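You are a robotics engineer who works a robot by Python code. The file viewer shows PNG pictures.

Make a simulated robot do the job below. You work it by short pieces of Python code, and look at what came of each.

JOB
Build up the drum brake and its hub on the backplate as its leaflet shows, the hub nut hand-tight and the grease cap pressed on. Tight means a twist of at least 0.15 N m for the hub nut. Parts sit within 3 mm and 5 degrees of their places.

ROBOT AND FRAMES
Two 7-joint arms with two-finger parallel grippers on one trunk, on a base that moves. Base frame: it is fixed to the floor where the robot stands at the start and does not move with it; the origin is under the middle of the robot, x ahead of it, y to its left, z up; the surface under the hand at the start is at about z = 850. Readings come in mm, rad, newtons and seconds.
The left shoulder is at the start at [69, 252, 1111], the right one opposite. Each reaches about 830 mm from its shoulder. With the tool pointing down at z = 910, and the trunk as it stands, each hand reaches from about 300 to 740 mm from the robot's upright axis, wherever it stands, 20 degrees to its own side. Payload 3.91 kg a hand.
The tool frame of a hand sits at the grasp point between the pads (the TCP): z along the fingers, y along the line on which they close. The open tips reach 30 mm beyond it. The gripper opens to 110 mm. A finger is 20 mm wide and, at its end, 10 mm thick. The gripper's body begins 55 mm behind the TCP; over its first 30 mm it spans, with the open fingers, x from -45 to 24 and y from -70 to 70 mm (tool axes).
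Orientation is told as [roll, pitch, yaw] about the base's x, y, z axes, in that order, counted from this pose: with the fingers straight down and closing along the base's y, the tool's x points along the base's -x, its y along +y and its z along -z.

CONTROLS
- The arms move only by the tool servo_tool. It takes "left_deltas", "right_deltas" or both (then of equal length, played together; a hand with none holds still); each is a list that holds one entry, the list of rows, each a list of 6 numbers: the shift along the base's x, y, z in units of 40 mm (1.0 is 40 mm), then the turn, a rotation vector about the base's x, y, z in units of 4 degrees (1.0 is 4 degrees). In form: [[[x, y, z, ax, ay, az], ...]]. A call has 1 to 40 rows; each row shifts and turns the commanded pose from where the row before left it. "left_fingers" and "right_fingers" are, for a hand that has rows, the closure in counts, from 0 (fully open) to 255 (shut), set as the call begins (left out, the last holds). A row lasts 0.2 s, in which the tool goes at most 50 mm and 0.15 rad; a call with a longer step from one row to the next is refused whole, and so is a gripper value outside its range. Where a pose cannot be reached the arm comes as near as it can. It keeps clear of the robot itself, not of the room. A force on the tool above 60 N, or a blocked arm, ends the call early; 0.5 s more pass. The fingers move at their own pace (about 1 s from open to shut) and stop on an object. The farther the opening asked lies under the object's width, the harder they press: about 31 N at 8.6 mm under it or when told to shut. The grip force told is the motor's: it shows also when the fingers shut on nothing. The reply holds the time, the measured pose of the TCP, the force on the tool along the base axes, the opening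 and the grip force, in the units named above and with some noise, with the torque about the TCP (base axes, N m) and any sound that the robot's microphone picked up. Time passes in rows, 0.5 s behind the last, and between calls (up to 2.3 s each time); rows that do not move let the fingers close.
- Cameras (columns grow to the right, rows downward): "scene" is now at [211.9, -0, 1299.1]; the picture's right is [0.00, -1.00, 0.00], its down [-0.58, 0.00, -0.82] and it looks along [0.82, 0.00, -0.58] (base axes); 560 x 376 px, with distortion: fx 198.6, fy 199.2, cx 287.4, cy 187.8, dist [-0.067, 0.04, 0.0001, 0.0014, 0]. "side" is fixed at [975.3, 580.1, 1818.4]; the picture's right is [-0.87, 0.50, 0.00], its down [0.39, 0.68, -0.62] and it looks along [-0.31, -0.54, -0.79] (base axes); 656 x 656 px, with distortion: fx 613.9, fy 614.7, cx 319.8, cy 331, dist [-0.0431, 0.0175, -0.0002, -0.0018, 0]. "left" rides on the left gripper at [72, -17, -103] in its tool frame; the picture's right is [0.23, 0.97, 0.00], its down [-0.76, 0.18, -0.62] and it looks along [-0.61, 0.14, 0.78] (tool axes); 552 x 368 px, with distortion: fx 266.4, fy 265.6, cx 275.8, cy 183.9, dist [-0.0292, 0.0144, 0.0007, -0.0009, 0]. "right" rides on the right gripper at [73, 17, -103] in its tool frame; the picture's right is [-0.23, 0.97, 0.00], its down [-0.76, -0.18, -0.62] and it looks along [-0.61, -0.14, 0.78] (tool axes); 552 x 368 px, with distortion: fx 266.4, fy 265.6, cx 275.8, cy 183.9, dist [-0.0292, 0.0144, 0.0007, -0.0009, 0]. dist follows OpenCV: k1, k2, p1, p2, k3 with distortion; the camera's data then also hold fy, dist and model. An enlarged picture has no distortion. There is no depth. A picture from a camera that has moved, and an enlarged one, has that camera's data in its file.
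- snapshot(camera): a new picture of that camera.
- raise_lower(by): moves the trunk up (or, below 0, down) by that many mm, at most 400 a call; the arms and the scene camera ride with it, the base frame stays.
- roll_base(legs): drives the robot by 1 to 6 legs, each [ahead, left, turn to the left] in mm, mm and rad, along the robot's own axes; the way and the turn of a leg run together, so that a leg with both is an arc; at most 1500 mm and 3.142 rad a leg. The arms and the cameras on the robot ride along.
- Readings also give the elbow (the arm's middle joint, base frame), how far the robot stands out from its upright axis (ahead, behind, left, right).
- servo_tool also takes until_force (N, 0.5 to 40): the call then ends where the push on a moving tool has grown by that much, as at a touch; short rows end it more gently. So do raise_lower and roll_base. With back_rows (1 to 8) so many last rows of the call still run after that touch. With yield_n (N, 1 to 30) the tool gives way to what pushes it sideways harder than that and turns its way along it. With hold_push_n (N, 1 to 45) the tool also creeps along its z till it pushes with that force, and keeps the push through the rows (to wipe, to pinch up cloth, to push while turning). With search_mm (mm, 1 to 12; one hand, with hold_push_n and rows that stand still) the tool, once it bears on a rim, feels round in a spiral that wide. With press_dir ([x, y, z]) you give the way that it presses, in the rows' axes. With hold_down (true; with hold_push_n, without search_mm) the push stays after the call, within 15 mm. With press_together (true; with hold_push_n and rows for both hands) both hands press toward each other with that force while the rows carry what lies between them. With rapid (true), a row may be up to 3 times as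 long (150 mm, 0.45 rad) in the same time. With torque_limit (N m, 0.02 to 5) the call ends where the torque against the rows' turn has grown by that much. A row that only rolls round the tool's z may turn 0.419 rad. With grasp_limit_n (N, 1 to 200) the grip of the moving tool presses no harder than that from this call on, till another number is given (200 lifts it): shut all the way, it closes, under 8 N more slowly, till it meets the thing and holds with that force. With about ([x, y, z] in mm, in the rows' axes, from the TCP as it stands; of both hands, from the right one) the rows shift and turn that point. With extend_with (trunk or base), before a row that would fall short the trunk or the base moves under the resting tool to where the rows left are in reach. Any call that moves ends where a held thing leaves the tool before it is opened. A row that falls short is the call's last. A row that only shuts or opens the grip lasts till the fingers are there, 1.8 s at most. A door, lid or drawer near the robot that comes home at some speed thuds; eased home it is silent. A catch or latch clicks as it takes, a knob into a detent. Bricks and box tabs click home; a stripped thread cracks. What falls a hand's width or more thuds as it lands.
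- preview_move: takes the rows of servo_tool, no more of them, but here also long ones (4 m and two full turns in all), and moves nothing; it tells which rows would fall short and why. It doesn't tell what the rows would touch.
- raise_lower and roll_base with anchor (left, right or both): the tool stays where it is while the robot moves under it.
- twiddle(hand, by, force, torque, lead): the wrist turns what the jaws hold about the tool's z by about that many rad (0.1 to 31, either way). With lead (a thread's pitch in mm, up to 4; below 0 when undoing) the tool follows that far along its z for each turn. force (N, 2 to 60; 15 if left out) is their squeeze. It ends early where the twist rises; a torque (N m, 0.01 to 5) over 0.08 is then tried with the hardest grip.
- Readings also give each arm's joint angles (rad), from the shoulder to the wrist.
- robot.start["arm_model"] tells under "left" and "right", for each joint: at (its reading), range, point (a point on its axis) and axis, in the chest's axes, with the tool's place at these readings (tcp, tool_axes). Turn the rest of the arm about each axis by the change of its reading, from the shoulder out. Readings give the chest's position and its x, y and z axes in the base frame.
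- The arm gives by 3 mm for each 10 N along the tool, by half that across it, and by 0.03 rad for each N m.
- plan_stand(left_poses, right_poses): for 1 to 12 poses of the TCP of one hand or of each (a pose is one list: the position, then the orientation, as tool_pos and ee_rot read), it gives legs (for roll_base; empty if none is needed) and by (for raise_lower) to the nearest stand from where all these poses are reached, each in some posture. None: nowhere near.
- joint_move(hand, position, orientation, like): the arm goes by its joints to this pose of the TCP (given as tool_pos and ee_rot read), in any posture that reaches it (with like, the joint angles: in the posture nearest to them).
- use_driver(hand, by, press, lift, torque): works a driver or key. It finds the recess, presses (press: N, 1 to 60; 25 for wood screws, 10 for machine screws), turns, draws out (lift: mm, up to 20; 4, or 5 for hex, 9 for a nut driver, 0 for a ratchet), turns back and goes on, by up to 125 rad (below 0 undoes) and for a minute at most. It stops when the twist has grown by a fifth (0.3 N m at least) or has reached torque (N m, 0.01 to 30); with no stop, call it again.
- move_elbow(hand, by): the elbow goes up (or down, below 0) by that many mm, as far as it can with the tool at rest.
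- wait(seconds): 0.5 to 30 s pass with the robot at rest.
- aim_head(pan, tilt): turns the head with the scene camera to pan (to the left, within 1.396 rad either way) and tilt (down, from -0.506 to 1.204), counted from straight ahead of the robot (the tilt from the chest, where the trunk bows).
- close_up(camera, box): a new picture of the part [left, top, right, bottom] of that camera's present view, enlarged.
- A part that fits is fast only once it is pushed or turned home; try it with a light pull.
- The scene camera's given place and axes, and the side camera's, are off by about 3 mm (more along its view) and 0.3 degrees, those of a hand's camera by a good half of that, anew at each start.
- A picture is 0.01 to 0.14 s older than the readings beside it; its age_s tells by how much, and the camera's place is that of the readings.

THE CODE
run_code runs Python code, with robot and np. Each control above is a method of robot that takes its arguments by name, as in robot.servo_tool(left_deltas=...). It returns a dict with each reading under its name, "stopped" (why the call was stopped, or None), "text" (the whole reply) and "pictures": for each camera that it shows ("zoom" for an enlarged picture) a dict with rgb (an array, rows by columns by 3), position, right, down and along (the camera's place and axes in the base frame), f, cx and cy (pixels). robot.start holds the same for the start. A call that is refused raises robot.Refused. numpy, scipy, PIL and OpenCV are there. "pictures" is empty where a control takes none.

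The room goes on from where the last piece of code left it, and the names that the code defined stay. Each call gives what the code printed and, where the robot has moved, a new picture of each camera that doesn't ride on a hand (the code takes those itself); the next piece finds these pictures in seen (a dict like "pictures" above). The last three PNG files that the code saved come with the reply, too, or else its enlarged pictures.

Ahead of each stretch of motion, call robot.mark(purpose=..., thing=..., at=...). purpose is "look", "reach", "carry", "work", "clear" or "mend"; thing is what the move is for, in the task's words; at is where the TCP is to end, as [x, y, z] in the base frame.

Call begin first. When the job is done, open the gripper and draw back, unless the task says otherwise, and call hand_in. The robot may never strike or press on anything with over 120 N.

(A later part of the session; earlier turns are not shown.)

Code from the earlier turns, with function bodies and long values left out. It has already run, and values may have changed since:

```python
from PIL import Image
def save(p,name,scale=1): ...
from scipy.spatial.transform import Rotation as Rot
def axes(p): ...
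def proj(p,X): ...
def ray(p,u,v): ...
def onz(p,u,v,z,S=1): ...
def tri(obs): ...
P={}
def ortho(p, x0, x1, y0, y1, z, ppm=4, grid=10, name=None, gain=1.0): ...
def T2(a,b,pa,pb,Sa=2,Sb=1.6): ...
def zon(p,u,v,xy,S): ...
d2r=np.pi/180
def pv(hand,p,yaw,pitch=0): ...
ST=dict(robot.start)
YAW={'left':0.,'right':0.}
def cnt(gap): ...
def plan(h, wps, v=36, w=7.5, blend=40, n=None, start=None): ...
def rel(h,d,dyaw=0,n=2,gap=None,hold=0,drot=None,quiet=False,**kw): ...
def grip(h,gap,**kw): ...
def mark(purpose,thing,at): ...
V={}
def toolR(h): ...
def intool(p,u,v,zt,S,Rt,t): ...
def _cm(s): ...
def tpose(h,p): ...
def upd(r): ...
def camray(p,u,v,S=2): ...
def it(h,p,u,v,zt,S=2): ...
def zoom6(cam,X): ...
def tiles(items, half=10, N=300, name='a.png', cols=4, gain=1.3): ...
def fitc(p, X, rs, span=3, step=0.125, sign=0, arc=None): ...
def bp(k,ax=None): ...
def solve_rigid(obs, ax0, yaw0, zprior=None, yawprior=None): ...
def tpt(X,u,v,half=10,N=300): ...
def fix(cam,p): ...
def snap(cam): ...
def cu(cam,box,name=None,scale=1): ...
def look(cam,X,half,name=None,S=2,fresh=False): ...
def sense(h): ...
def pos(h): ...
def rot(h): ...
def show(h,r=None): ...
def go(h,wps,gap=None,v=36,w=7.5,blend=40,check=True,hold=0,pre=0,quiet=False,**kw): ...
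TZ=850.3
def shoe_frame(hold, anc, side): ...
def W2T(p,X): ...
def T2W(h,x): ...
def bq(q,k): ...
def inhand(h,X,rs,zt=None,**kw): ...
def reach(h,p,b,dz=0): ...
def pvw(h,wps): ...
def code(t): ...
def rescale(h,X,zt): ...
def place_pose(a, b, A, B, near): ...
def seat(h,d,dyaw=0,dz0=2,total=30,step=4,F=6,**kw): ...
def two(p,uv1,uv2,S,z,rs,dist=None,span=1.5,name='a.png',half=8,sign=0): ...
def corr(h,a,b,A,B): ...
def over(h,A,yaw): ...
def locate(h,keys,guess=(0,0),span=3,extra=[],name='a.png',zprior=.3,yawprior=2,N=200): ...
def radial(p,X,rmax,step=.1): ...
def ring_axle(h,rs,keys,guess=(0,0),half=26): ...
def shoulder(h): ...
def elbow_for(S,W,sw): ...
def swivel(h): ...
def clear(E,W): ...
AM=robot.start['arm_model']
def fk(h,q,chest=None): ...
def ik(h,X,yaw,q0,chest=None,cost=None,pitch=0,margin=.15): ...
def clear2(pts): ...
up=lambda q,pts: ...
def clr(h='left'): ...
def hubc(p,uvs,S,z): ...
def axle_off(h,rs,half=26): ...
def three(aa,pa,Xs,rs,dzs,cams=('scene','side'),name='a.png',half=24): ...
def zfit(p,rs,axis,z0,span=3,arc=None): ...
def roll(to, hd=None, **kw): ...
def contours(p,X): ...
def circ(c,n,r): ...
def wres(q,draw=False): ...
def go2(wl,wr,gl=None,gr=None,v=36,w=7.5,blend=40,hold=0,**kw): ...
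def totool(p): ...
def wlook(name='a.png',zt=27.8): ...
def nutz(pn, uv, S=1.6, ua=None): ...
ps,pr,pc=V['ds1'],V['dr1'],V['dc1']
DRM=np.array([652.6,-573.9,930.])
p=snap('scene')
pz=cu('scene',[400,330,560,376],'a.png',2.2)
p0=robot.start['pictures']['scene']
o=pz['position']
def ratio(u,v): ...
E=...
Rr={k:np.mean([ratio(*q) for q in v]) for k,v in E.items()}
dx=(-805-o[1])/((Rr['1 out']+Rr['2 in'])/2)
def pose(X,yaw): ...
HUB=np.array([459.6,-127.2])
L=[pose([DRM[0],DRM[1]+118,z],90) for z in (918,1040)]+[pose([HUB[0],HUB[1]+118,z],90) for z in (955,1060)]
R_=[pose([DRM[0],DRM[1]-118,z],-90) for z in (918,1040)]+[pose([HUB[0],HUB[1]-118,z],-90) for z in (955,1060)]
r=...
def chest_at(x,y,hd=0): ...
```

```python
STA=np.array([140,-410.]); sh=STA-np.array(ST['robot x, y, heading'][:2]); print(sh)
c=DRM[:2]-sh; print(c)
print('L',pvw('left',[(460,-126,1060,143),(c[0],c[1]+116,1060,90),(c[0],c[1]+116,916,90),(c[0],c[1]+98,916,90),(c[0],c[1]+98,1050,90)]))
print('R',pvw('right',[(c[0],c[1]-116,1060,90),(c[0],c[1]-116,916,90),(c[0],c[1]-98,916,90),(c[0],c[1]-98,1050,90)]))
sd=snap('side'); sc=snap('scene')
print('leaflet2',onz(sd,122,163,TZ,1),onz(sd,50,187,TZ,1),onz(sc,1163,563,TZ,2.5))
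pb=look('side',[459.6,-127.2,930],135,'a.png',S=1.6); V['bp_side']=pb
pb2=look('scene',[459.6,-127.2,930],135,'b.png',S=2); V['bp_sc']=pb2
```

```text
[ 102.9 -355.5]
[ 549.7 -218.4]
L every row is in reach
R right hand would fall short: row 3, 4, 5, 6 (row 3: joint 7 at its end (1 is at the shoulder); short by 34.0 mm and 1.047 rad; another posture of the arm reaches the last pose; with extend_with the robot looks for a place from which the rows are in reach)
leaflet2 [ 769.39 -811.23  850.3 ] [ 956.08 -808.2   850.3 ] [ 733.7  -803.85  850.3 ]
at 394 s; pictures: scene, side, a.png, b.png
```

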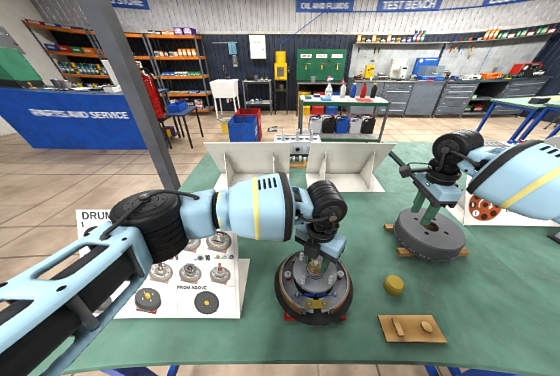

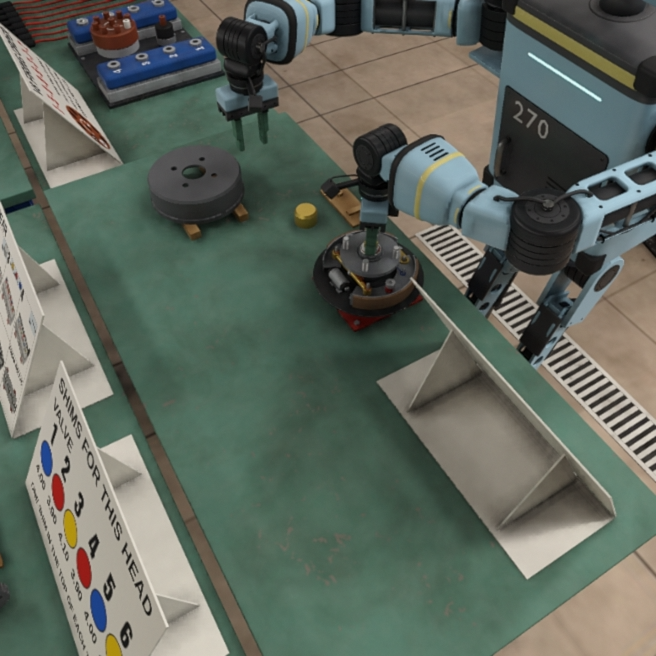

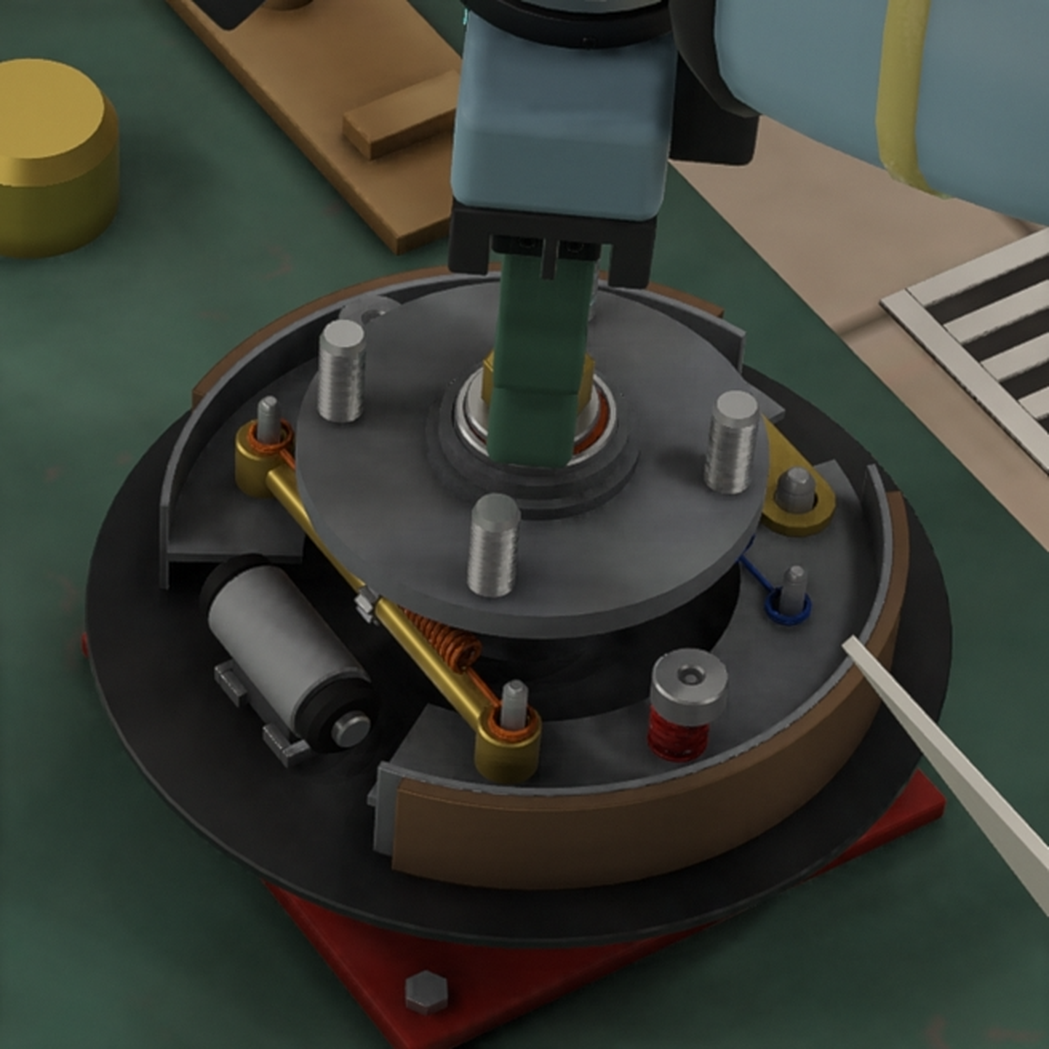

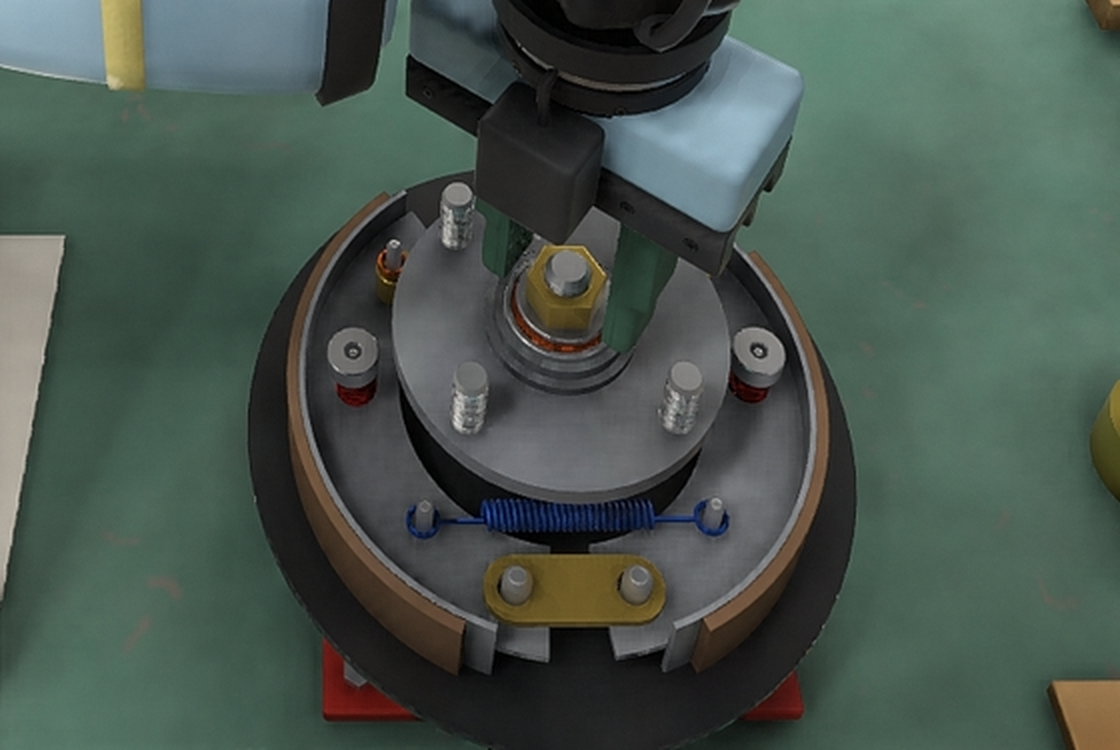

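```python
print('R',pvw('right',[(c[0],c[1]-116,1060,-270),(c[0],c[1]-116,916,-270),(c[0],c[1]-98,916,-270),(c[0],c[1]-98,1050,-270)]))
A_=np.array([459.6,-127.2])
st=[onz(pb,u,v,988,1.6) for u,v in [(495,510),(737,407),(343,334)]]; print('studs side',np.array(st)-[*A_,0])
cs=(st[1]+st[2])/2; print(cs)
st2=[onz(pb2,u,v,988,2) for u,v in [(457,195),(471,375),(686,375)]]; print('studs scene',np.array(st2)-[*A_,0]); cc=(st2[0]+st2[2])/2; print(cc)
for z in [930,933,936,939]:
    print(z,[np.linalg.norm((onz(pb,u,v,z,1.6)-cs)[:2]).round(1) for u,v in [(550,812),(404,792),(906,540),(430,272),(200,385)]],[np.linalg.norm((onz(pb2,u,v,z,2)-cc)[:2]).round(1) for u,v in [(289,380),(829,420),(462,620),(707,622),(383,196),(756,253)]])
print('bp r',[np.linalg.norm((onz(pb,u,v,900.3,1.6)-cs)[:2]).round(1) for u,v in [(87,600),(952,620),(550,940)]])
for z in [901,903,905]: print('lining bottom',z,np.linalg.norm((onz(pb,550,888,z,1.6)-cs)[:2]))
```

```text
R every row is in reach
studs side [[ 36.87  36.86 988.  ]
 [-34.05  36.47 988.  ]
 [ 36.79 -34.09 988.  ]]
[ 460.97 -126.01  988.  ]
studs scene [[ 32.64  37.45 988.  ]
 [-36.89  36.58 988.  ]
 [-36.59 -33.87 988.  ]]
[ 457.63 -125.41  988.  ]
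930 [np.float64(94.9), np.float64(94.7), np.float64(98.4), np.float64(101.2), np.float64(99.9)] [np.float64(97.1), np.float64(99.0), np.float64(92.7), np.float64(94.1), np.float64(98.3), np.float64(99.9)]
933 [np.float64(97.5), np.float64(97.2), np.float64(97.8), np.float64(98.1), np.float64(98.2)] [np.float64(97.0), np.float64(98.4), np.float64(93.9), np.float64(95.0), np.float64(96.7), np.float64(98.1)]
936 [np.float64(100.1), np.float64(99.8), np.float64(97.3), np.float64(94.9), np.float64(96.6)] [np.float64(97.0), np.float64(97.8), np.float64(95.2), np.float64(95.9), np.float64(95.0), np.float64(96.3)]
939 [np.float64(102.8), np.float64(102.3), np.float64(97.0), np.float64(91.8), np.float64(95.1)] [np.float64(97.0), np.float64(97.2), np.float64(96.4), np.float64(96.8), np.float64(93.4), np.float64(94.5)]
bp r [np.float64(113.1), np.float64(114.2), np.float64(111.1)]
lining bottom 901 94.84393505997879
lining bottom 903 96.52947074500217
lining bottom 905 98.21584717996461
at 394 s; pictures: scene, side
```

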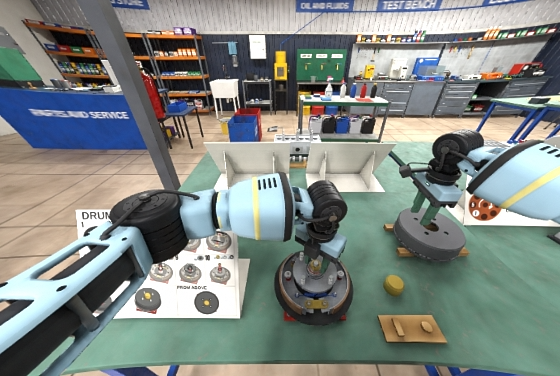

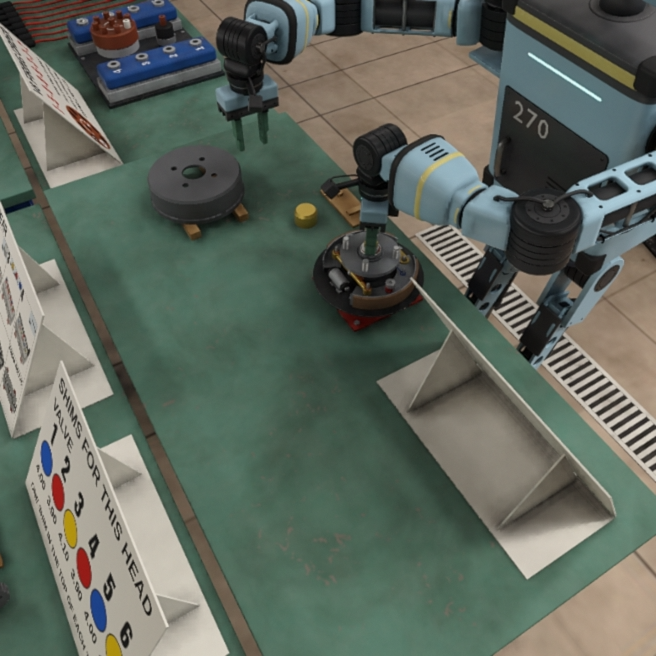

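```python
mark('clear','hub nut',[460,-126.2,1062])
go('left',[(460,-126.2,1062,143.35)])
snap('left'); pn2=look('left',[460,-127,980],30,'a.png',S=1.6)
ps2=zoom6('side',[459.6,-127.2,980]); Image.fromarray(ps2['rgb'][180:480,180:480]).resize((900,900),Image.LANCZOS).save('b.png')
pc2=zoom6('scene',[459.6,-127.2,980]); Image.fromarray(pc2['rgb'][90:290,180:380]).resize((800,800),Image.LANCZOS).save('c.png')
```

```text
left pos [ 459.37 -127.07 1064.75] (cam-read [ 0.73 -0.94  0.89] ) rp [0.09 0.17] yaw 143.40 F [0.5, -0.3, -0.3] T [0.02, 0.0, 0.0] gap 36.9 grip 0.0 elbow [378.4, 170.1, 1242.8] q7 0.77
at 396 s; pictures: scene, side, a.png, b.png, c.png
```

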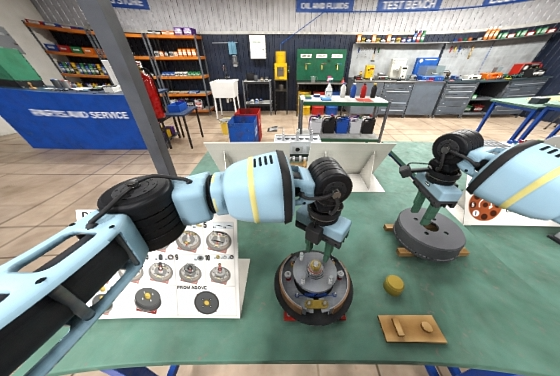

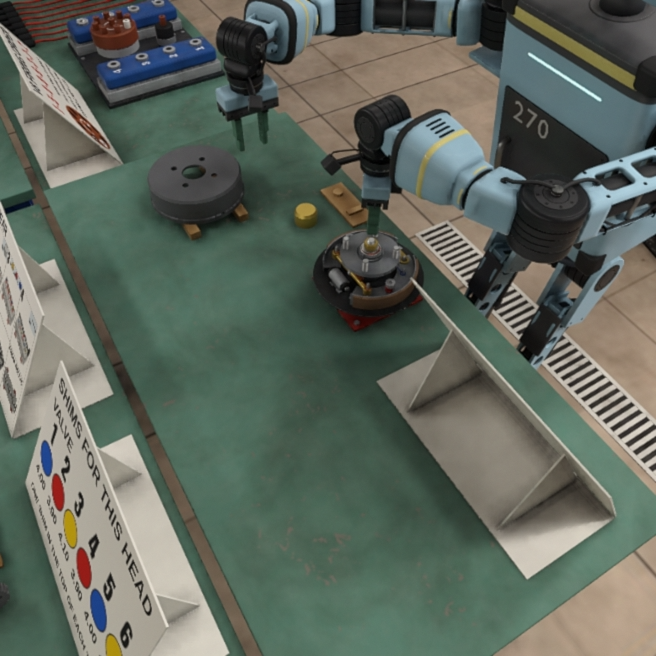

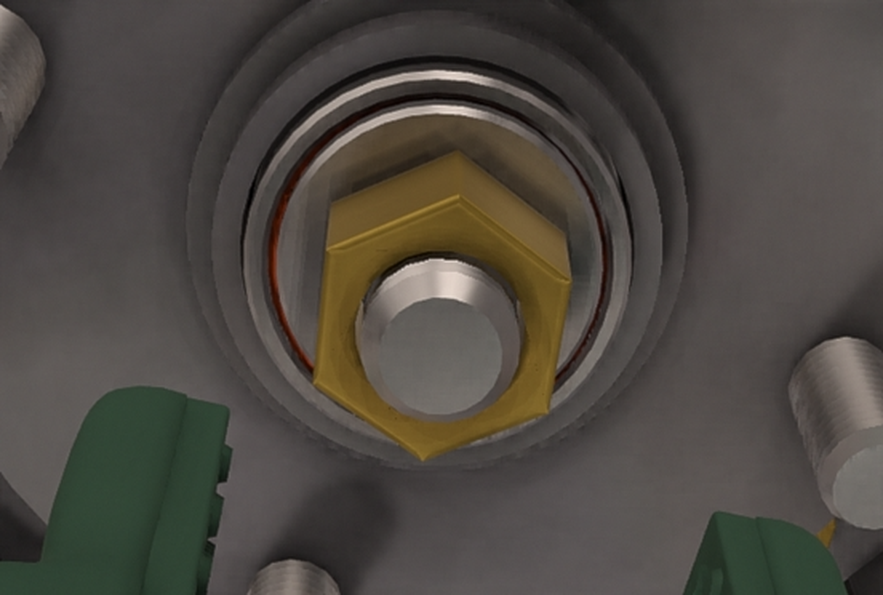

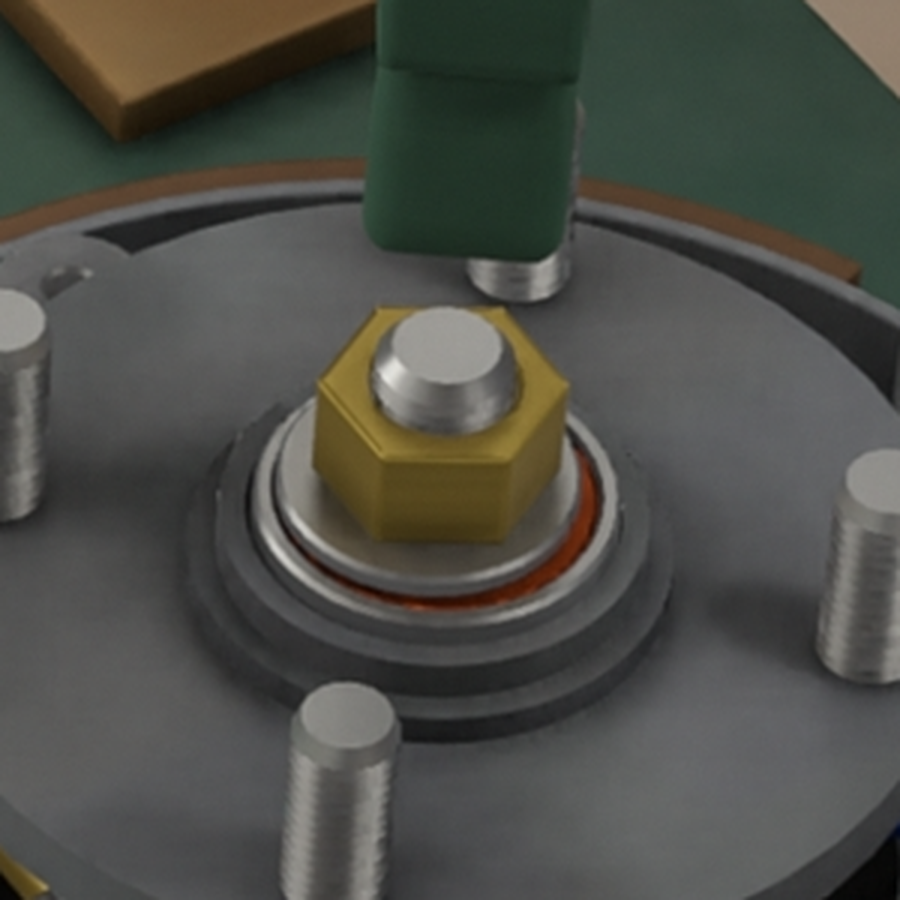

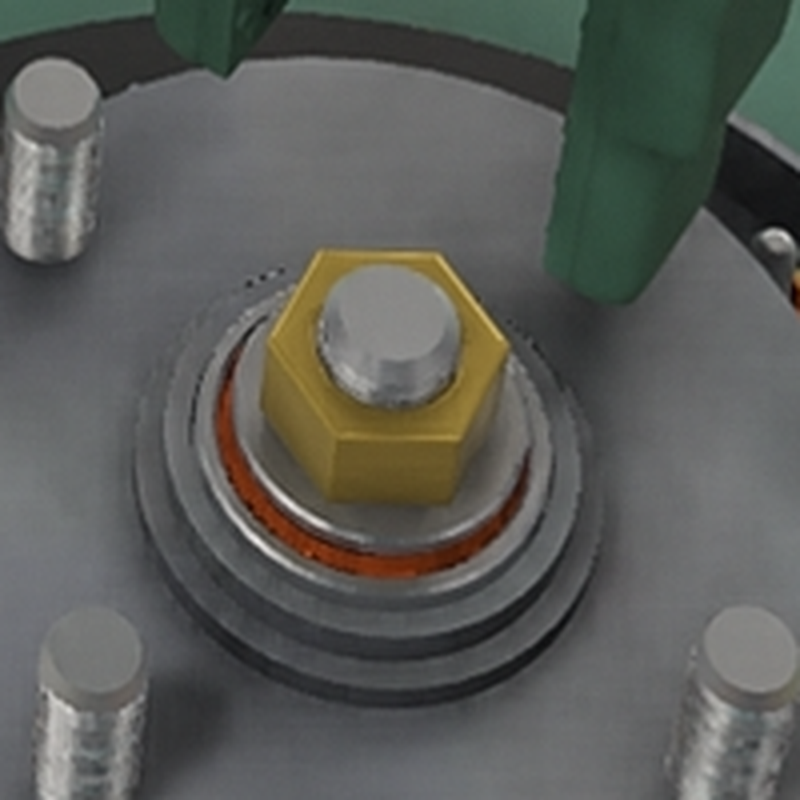

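```python
mark('reach','drum',[DRM[0],DRM[1]+116,916])
go2([(c[0],c[1]+117,1055,90)],[(c[0],c[1]-117,1055,-270)],gl=110,gr=110,w=11,grasp_limit_n=200) if False else None
nl=16
Lr,el=plan('left',[(c[0],c[1]+117,1055,90)],n=nl); Rr_,er=plan('right',[(c[0],c[1]-117,1055,-270)],n=nl)
print(np.abs(Rr_).max(0)*[40,40,40,4,4,4])
nl=26
Lr,el=plan('left',[(c[0],c[1]+117,1055,90)],n=nl); Rr_,er=plan('right',[(c[0],c[1]-117,1055,-270)],n=nl)
print(np.abs(Rr_).max(0)*[40,40,40,4,4,4])
t=robot.preview_move(left_deltas=[Lr],right_deltas=[Rr_])['text']; print(t)
assert 'every row is in reach' in t
r=upd(robot.servo_tool(left_deltas=[Lr],right_deltas=[Rr_],left_fingers=0,right_fingers=0,grasp_limit_n=200)); show('left',r); show('right')
YAW['right']=-270+(rot('right').as_euler('xyz',degrees=True)[2]-90); print(YAW,ST['stands out'],ST['robot x, y, heading'])
```

```text
[ 0.81  6.91  2.46  0.01  0.   13.  ]
[0.47 4.01 1.43 0.01 0.   7.54]
every row is in reach
left pos [ 551.67  -99.89 1053.28] (cam-read [ 0.34 -0.37  0.55] ) rp [-0.26  0.01] yaw 90.10 F [0.4, -0.1, -0.3] T [0.02, 0.02, -0.03] gap 109.9 grip 0.0 elbow [379.6, 156.8, 1245.1] q7 -0.50
right pos [ 549.76 -334.45 1054.77] (cam-read [0.32 0.3  0.34] ) rp [0.06 0.13] yaw -269.81 F [-0.2, -0.6, -0.1] T [-0.04, 0.02, 0.0] gap 110.2 grip 0.1 elbow [303.8, -511.5, 1188.5] q7 2.29
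{'left': np.float64(90.10358000353212), 'right': np.float64(-269.8050964253796)} [581.0, 280.0, 309.0, 537.0] [37.1, -54.5, 0.003]
at 401 s; pictures: scene, side
```

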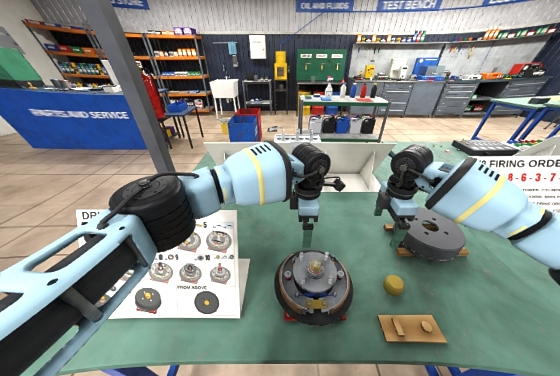

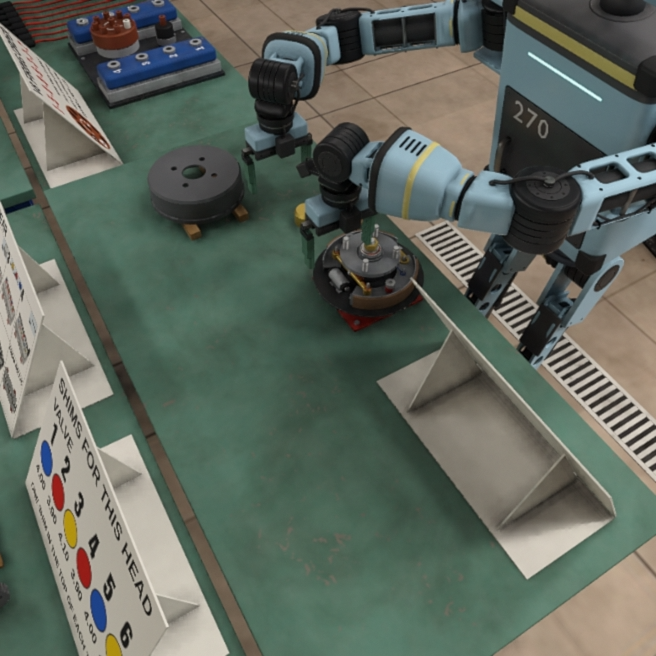

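```python
r=roll(STA); show('left'); show('right')
pl=snap('left'); pr=snap('right'); V['dl2']=pl; V['dr2']=pr
Image.fromarray(pl['rgb']).resize((1104,736),Image.LANCZOS).save('a.png'); Image.fromarray(pr['rgb']).resize((1104,736),Image.LANCZOS).save('b.png')
```

```text
base [141.8, -414.1, -0.008] None {}
left pos [ 653.07 -468.35 1053.19] (cam-read [ 1.55 -0.69  0.59] ) rp [-0.2  -0.01] yaw 89.76 F [-1.0, -0.4, -0.5] T [0.0, 0.01, -0.02] gap 109.9 grip 0.1 elbow [481.8, -210.6, 1244.7] q7 -0.50
right pos [ 648.76 -701.36 1054.61] (cam-read [-1.47  1.47 -0.39] ) rp [0.09 0.08] yaw -270.11 F [-0.9, -0.6, -0.4] T [-0.02, 0.0, 0.0] gap 110.2 grip 0.1 elbow [402.6, -876.2, 1189.4] q7 2.29
at 405 s; pictures: scene, side, a.png, b.png
```

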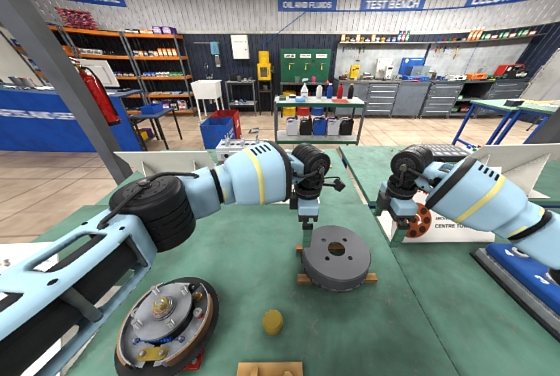

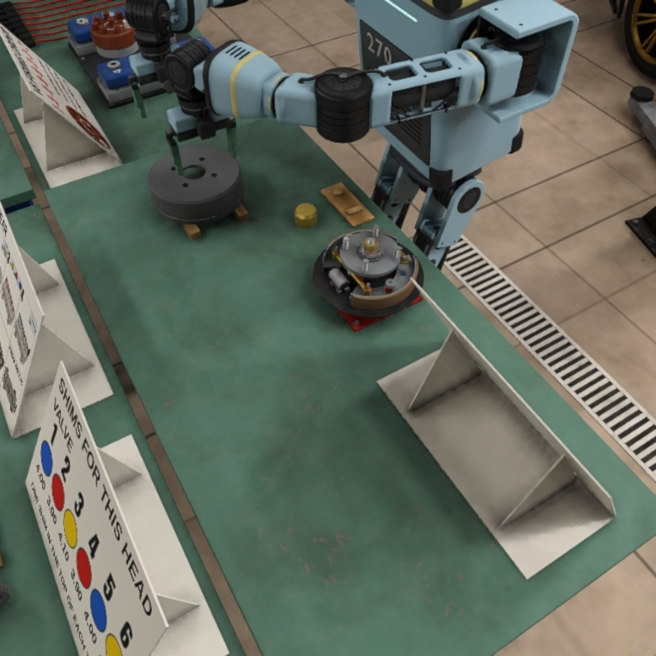

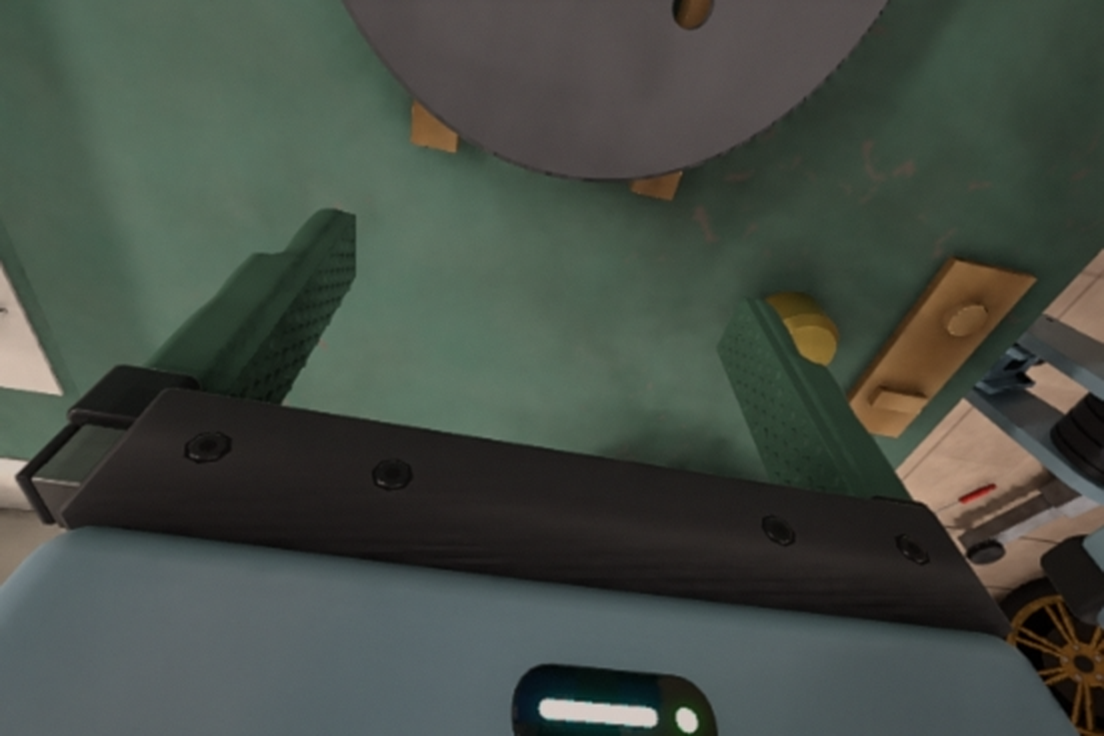

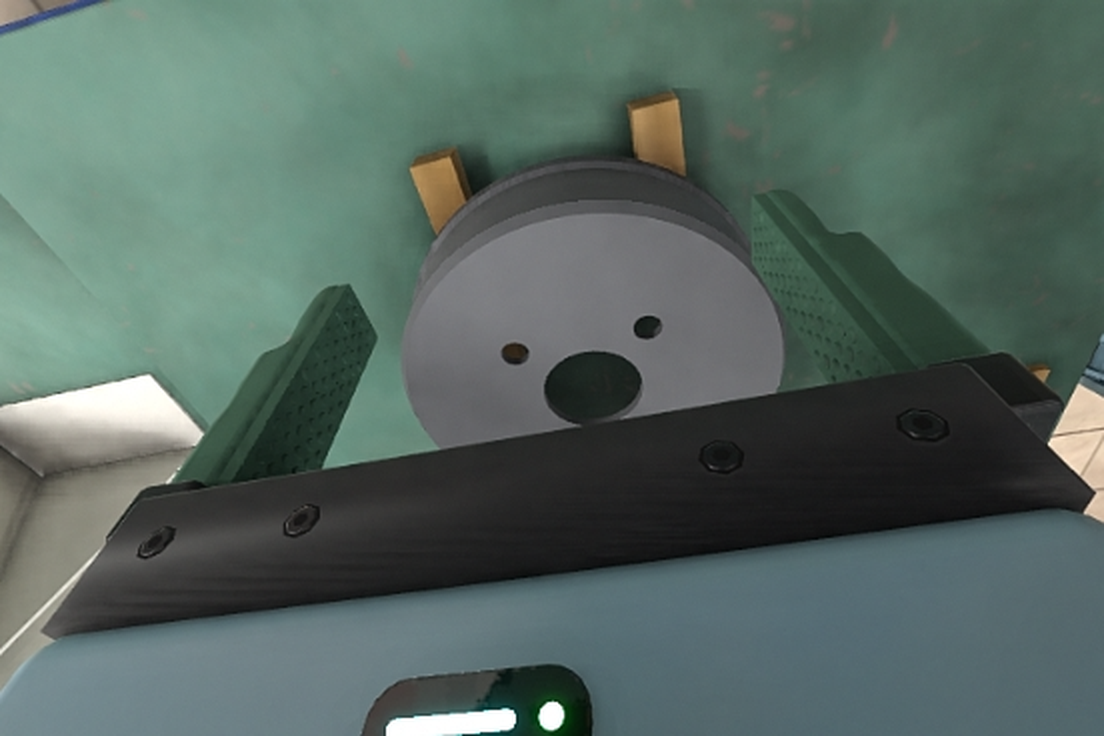

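```python
def holes(p_or_cam,C,which=(45,135,225,315),zoom=True,span=4,yaw=0.5):
    out={}
    for a in which:
        X=np.array(C)+50*np.array([np.cos((a+yaw)*d2r),np.sin((a+yaw)*d2r),0])
        p=zoom6(p_or_cam,X) if isinstance(p_or_cam,str) else p_or_cam
        c_,s=fitc(p,X,[7.3],span=span,step=.125); out[a]=(c_,s,p)
    return out
hr=holes('right',DRM,(225,315)); hl=holes('left',DRM,(135,)); hc=holes('scene',DRM,span=7)
for n_,h_ in [('r',hr),('l',hl),('c',hc)]:
    for a,(c_,s,p) in h_.items(): print(n_,a,c_,round(s,2))
p=look('right',DRM,40); ch,s=fitc(p,DRM,[27.5],span=4,step=.2); print('centre hole',ch,s)
tiles([(n_+str(a),p_,c_,[7.3]) for n_,h_ in [('r',hr),('l',hl),('c',hc)] for a,(c_,s,p_) in h_.items()],half=12,N=250)
p=look('right',DRM+[0,-100,0],130,'b.png',S=2)
for z in [929,930,931]:
    print(z,'top edge R',fitc(p,[DRM[0],DRM[1],z],[103],span=4,step=.25,arc=range(180,361,5)),'L',fitc(pl,[DRM[0],DRM[1],z-5],[107],span=5,step=.25,arc=range(40,140,4)))
```

```text
r 225 [ 617.68 -609.31  930.  ] 1.14
r 315 [ 688.51 -608.57  930.  ] 1.14
l 135 [ 618.81 -540.6   930.  ] 0.61
c 45 [ 694.65 -531.24  930.  ] 0.0
c 135 [ 623.94 -531.85  930.  ] 0.0
c 225 [ 624.55 -602.56  930.  ] 0.0
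c 315 [ 695.26 -601.95  930.  ] 0.0
centre hole [ 652.8 -574.1  930. ] 0.8609689235687256
929 top edge R (array([ 652.1 , -574.65,  929.  ]), np.float64(0.6254270133134481)) L (array([ 654.6 , -576.65,  924.  ]), np.float64(0.5590514540672302))
930 top edge R (array([ 652.35, -575.15,  930.  ]), np.float64(0.6550396785542771)) L (array([ 654.6, -576.9,  925. ]), np.float64(0.5659656238555908))
931 top edge R (array([ 652.35, -575.4 ,  931.  ]), np.float64(0.685325945954065)) L (array([ 654.85, -577.15,  926.  ]), np.float64(0.5675626814365387))
at 405 s; pictures: a.png, b.png
```

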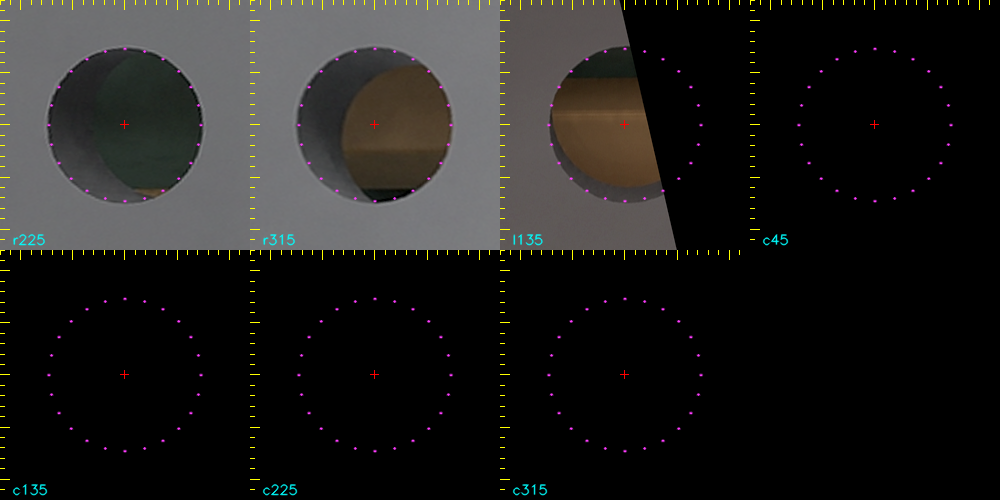

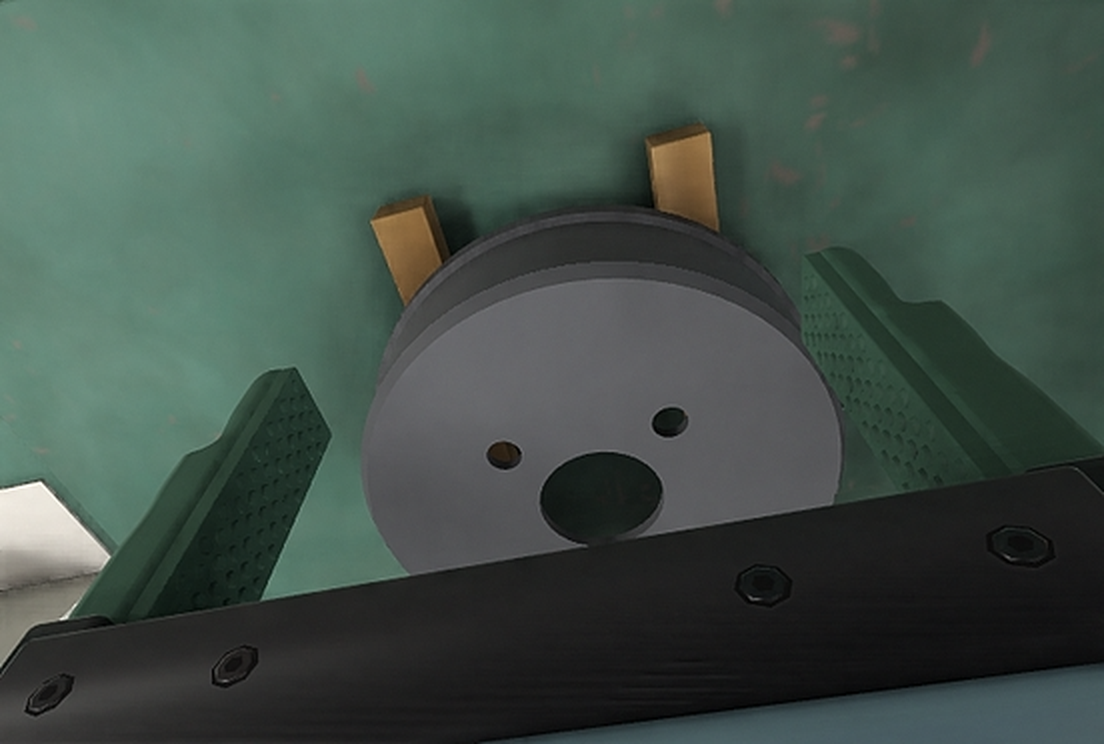

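```python
DRM=np.array([653.3,-574.6,930.])
x0,y0=DRM[:2]
go2([(x0,y0+114,990,90),(x0,y0+113,935,90),(x0,y0+107,917,90)],[(x0,y0-114,990,-270),(x0,y0-113,935,-270),(x0,y0-107,917,-270)],v=28,blend=20,hold=1)
pl=snap('left'); pr=snap('right')
Image.fromarray(np.vstack([pl['rgb'],pr['rgb']])).resize((828,1104),Image.LANCZOS).save('a.png')
ps=look('side',DRM,170,'b.png',S=1.4); pc=look('scene',DRM,130,'c.png',S=1.8)
```

```text
left pos [ 653.2  -465.58  916.22] (cam-read [ 0.4   1.05 -0.55] ) rp [-0.19 -0.08] yaw 89.73 F [0.0, 0.3, -0.4] T [0.02, -0.01, -0.02] gap 109.9 grip 0.0 elbow [466.6, -229.3, 1174.6] q7 -0.57
right pos [ 653.57 -682.23  916.89] (cam-read [ 1.15 -0.65 -0.22] ) rp [0.09 0.13] yaw -270.04 F [0.3, -0.1, -0.4] T [0.02, 0.04, -0.01] gap 110.2 grip 0.1 elbow [395.9, -853.6, 1131.6] q7 2.25
at 407 s; pictures: scene, side, a.png, b.png, c.png
```

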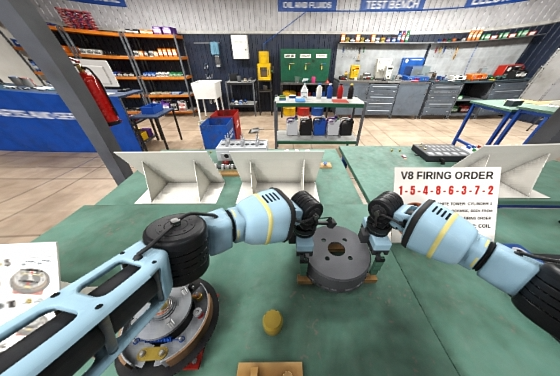

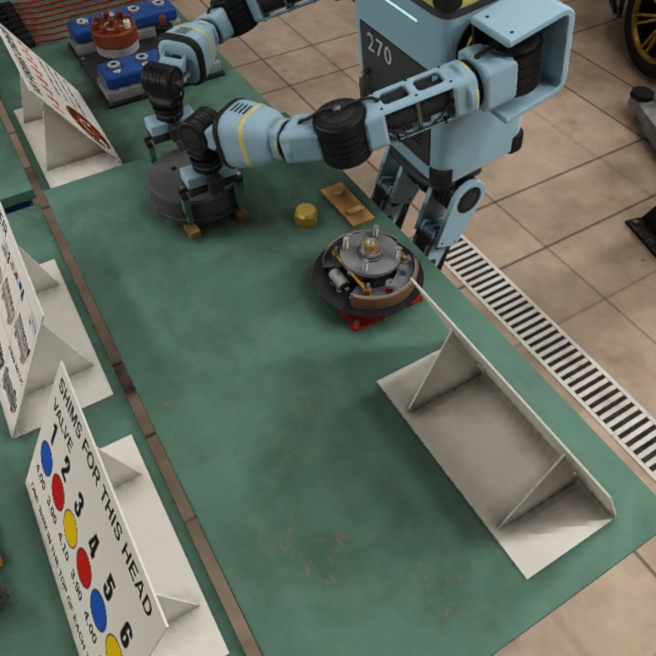

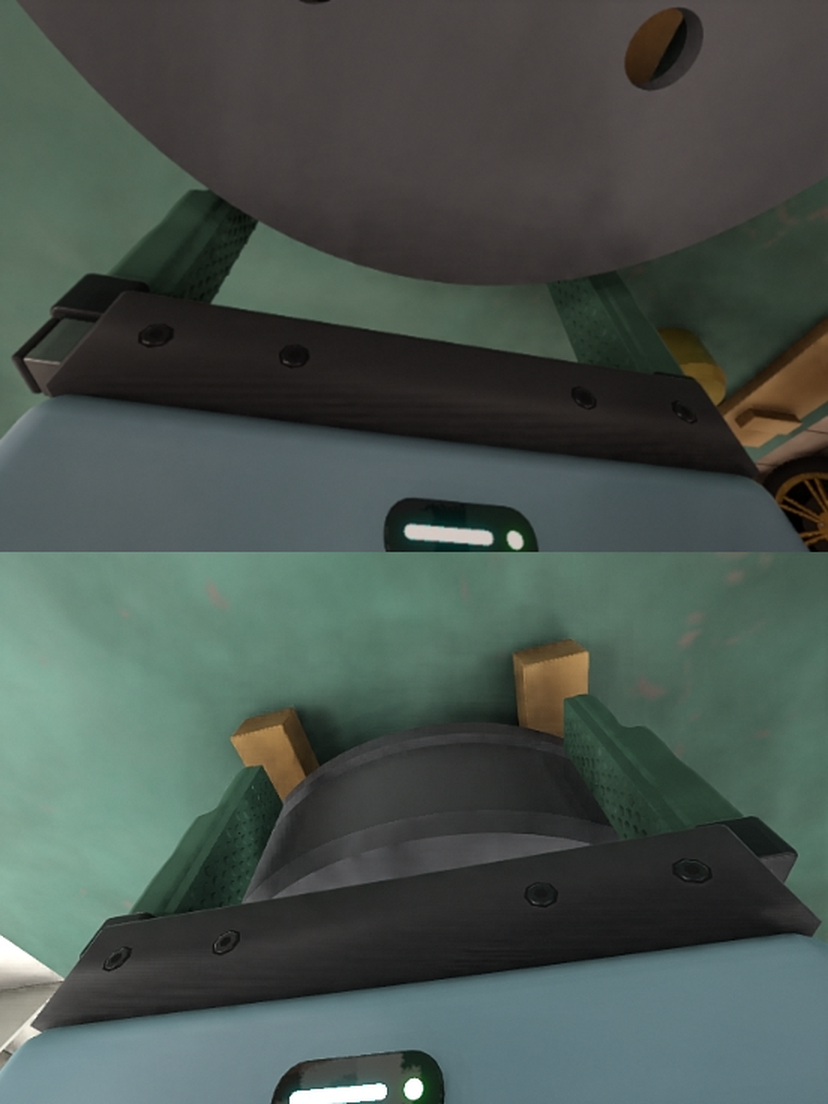

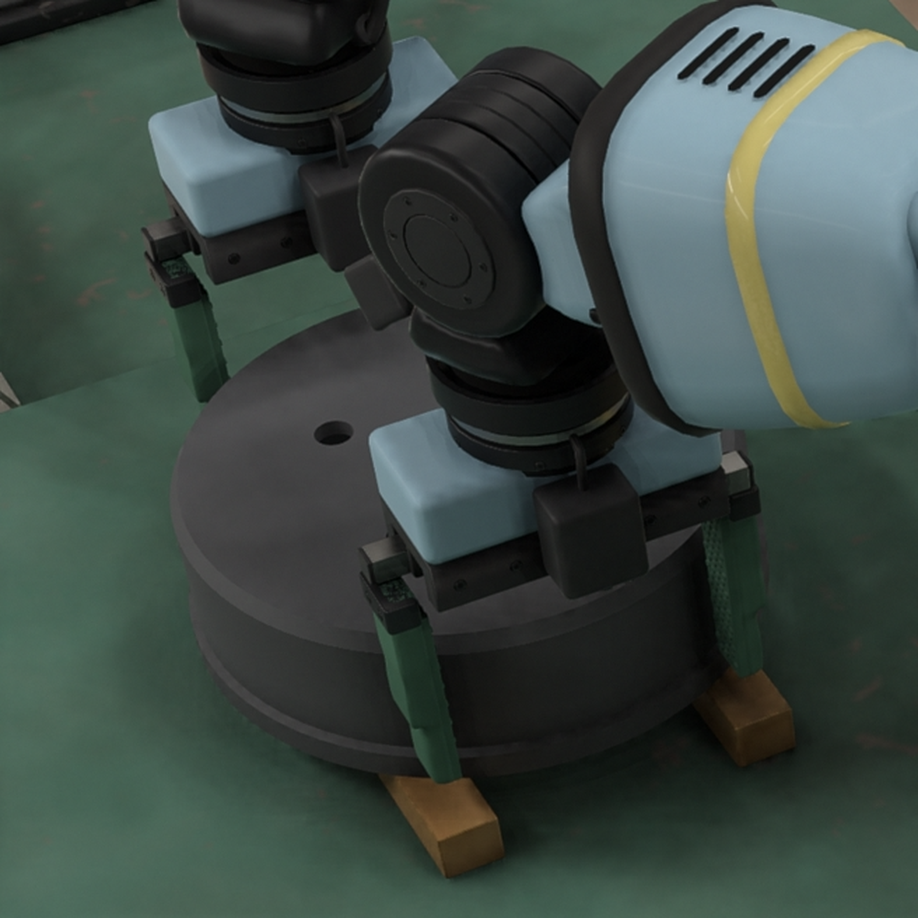

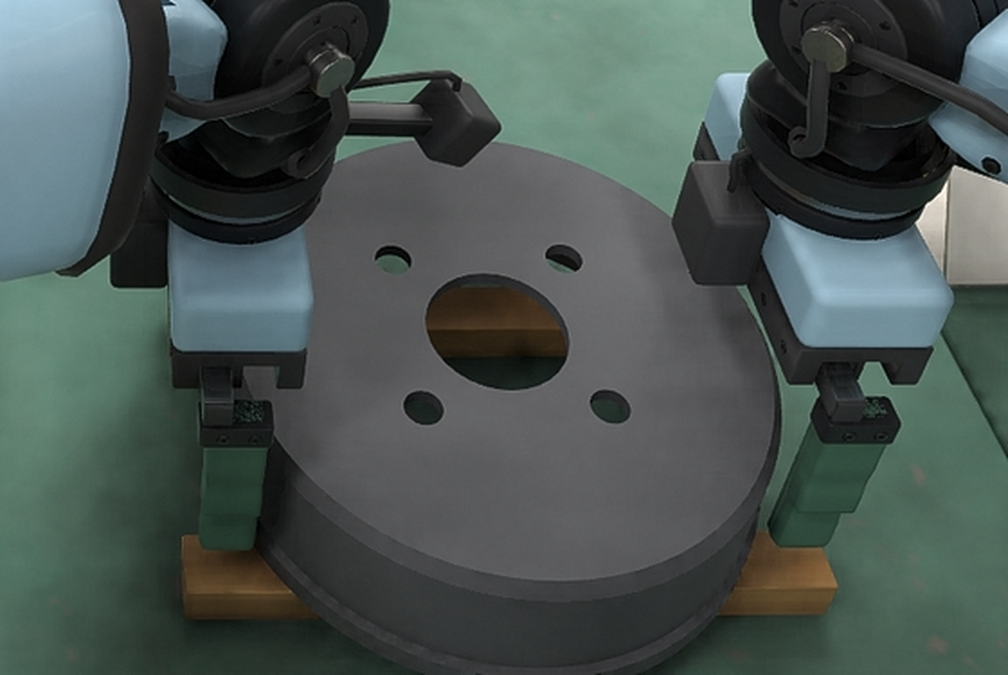

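```python
Z=[[0.]*6]*8
r=upd(robot.servo_tool(left_deltas=[Z],right_deltas=[Z],press_together=True,hold_push_n=42)); show('left',r); show('right',r)
print(r['text'][-500:])
pl=snap('left'); pr=snap('right')
Image.fromarray(np.vstack([pl['rgb'],pr['rgb']])).resize((828,1104),Image.LANCZOS).save('a.png')
pc=look('scene',DRM,130,'c.png',S=1.8)
```

```text
left pos [ 655.43 -471.14  915.28] (cam-read [ 1.66 -1.49 -0.43] ) rp [-0.1  -0.66] yaw 89.36 F [-9.3, 41.5, 3.9] T [-0.36, 0.03, -0.57] gap 110.1 grip 1.2 elbow [462.4, -243.3, 1169.9] q7 -0.61
   {'left_mean force': [-7.41, 31.18, 4.94]}
right pos [ 653.17 -678.45  917.12] (cam-read [-1.67  1.11 -0.76] ) rp [0.04 0.97] yaw -270.76 F [-0.9, -38.1, 1.5] T [0.32, -0.05, 0.19] gap 110.3 grip 0.5 elbow [404.9, -848.2, 1127.7] q7 2.27
   {'right_mean force': [0.88, -28.94, 1.4]}
216, 0.651, -1.22, 1.403, -1.974, 1.548, 2.271]
right_elbow: [404.9, -848.2, 1127.7]
left joints allow a turn about the tool's z of: [2.269, -3.665]
right joints allow a turn about the tool's z of: [0.698, -5.236]
trunk travel left (down, up): [-509.0, 5.0]
robot x, y, heading: [141.8, -414.2, -0.008]
stands out: [584.0, 280.0, 315.0, 508.0]
chest position: [126.8, -416.2, 1257.6]
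chest axes: [[0.9897, -0.0021, -0.1435], [0.0021, 1.0, -0.0003], [0.1435, 0.0, 0.9897]]
head pan, tilt: [0.0, 0.614]
at 409 s; pictures: scene, side, a.png, c.png
```

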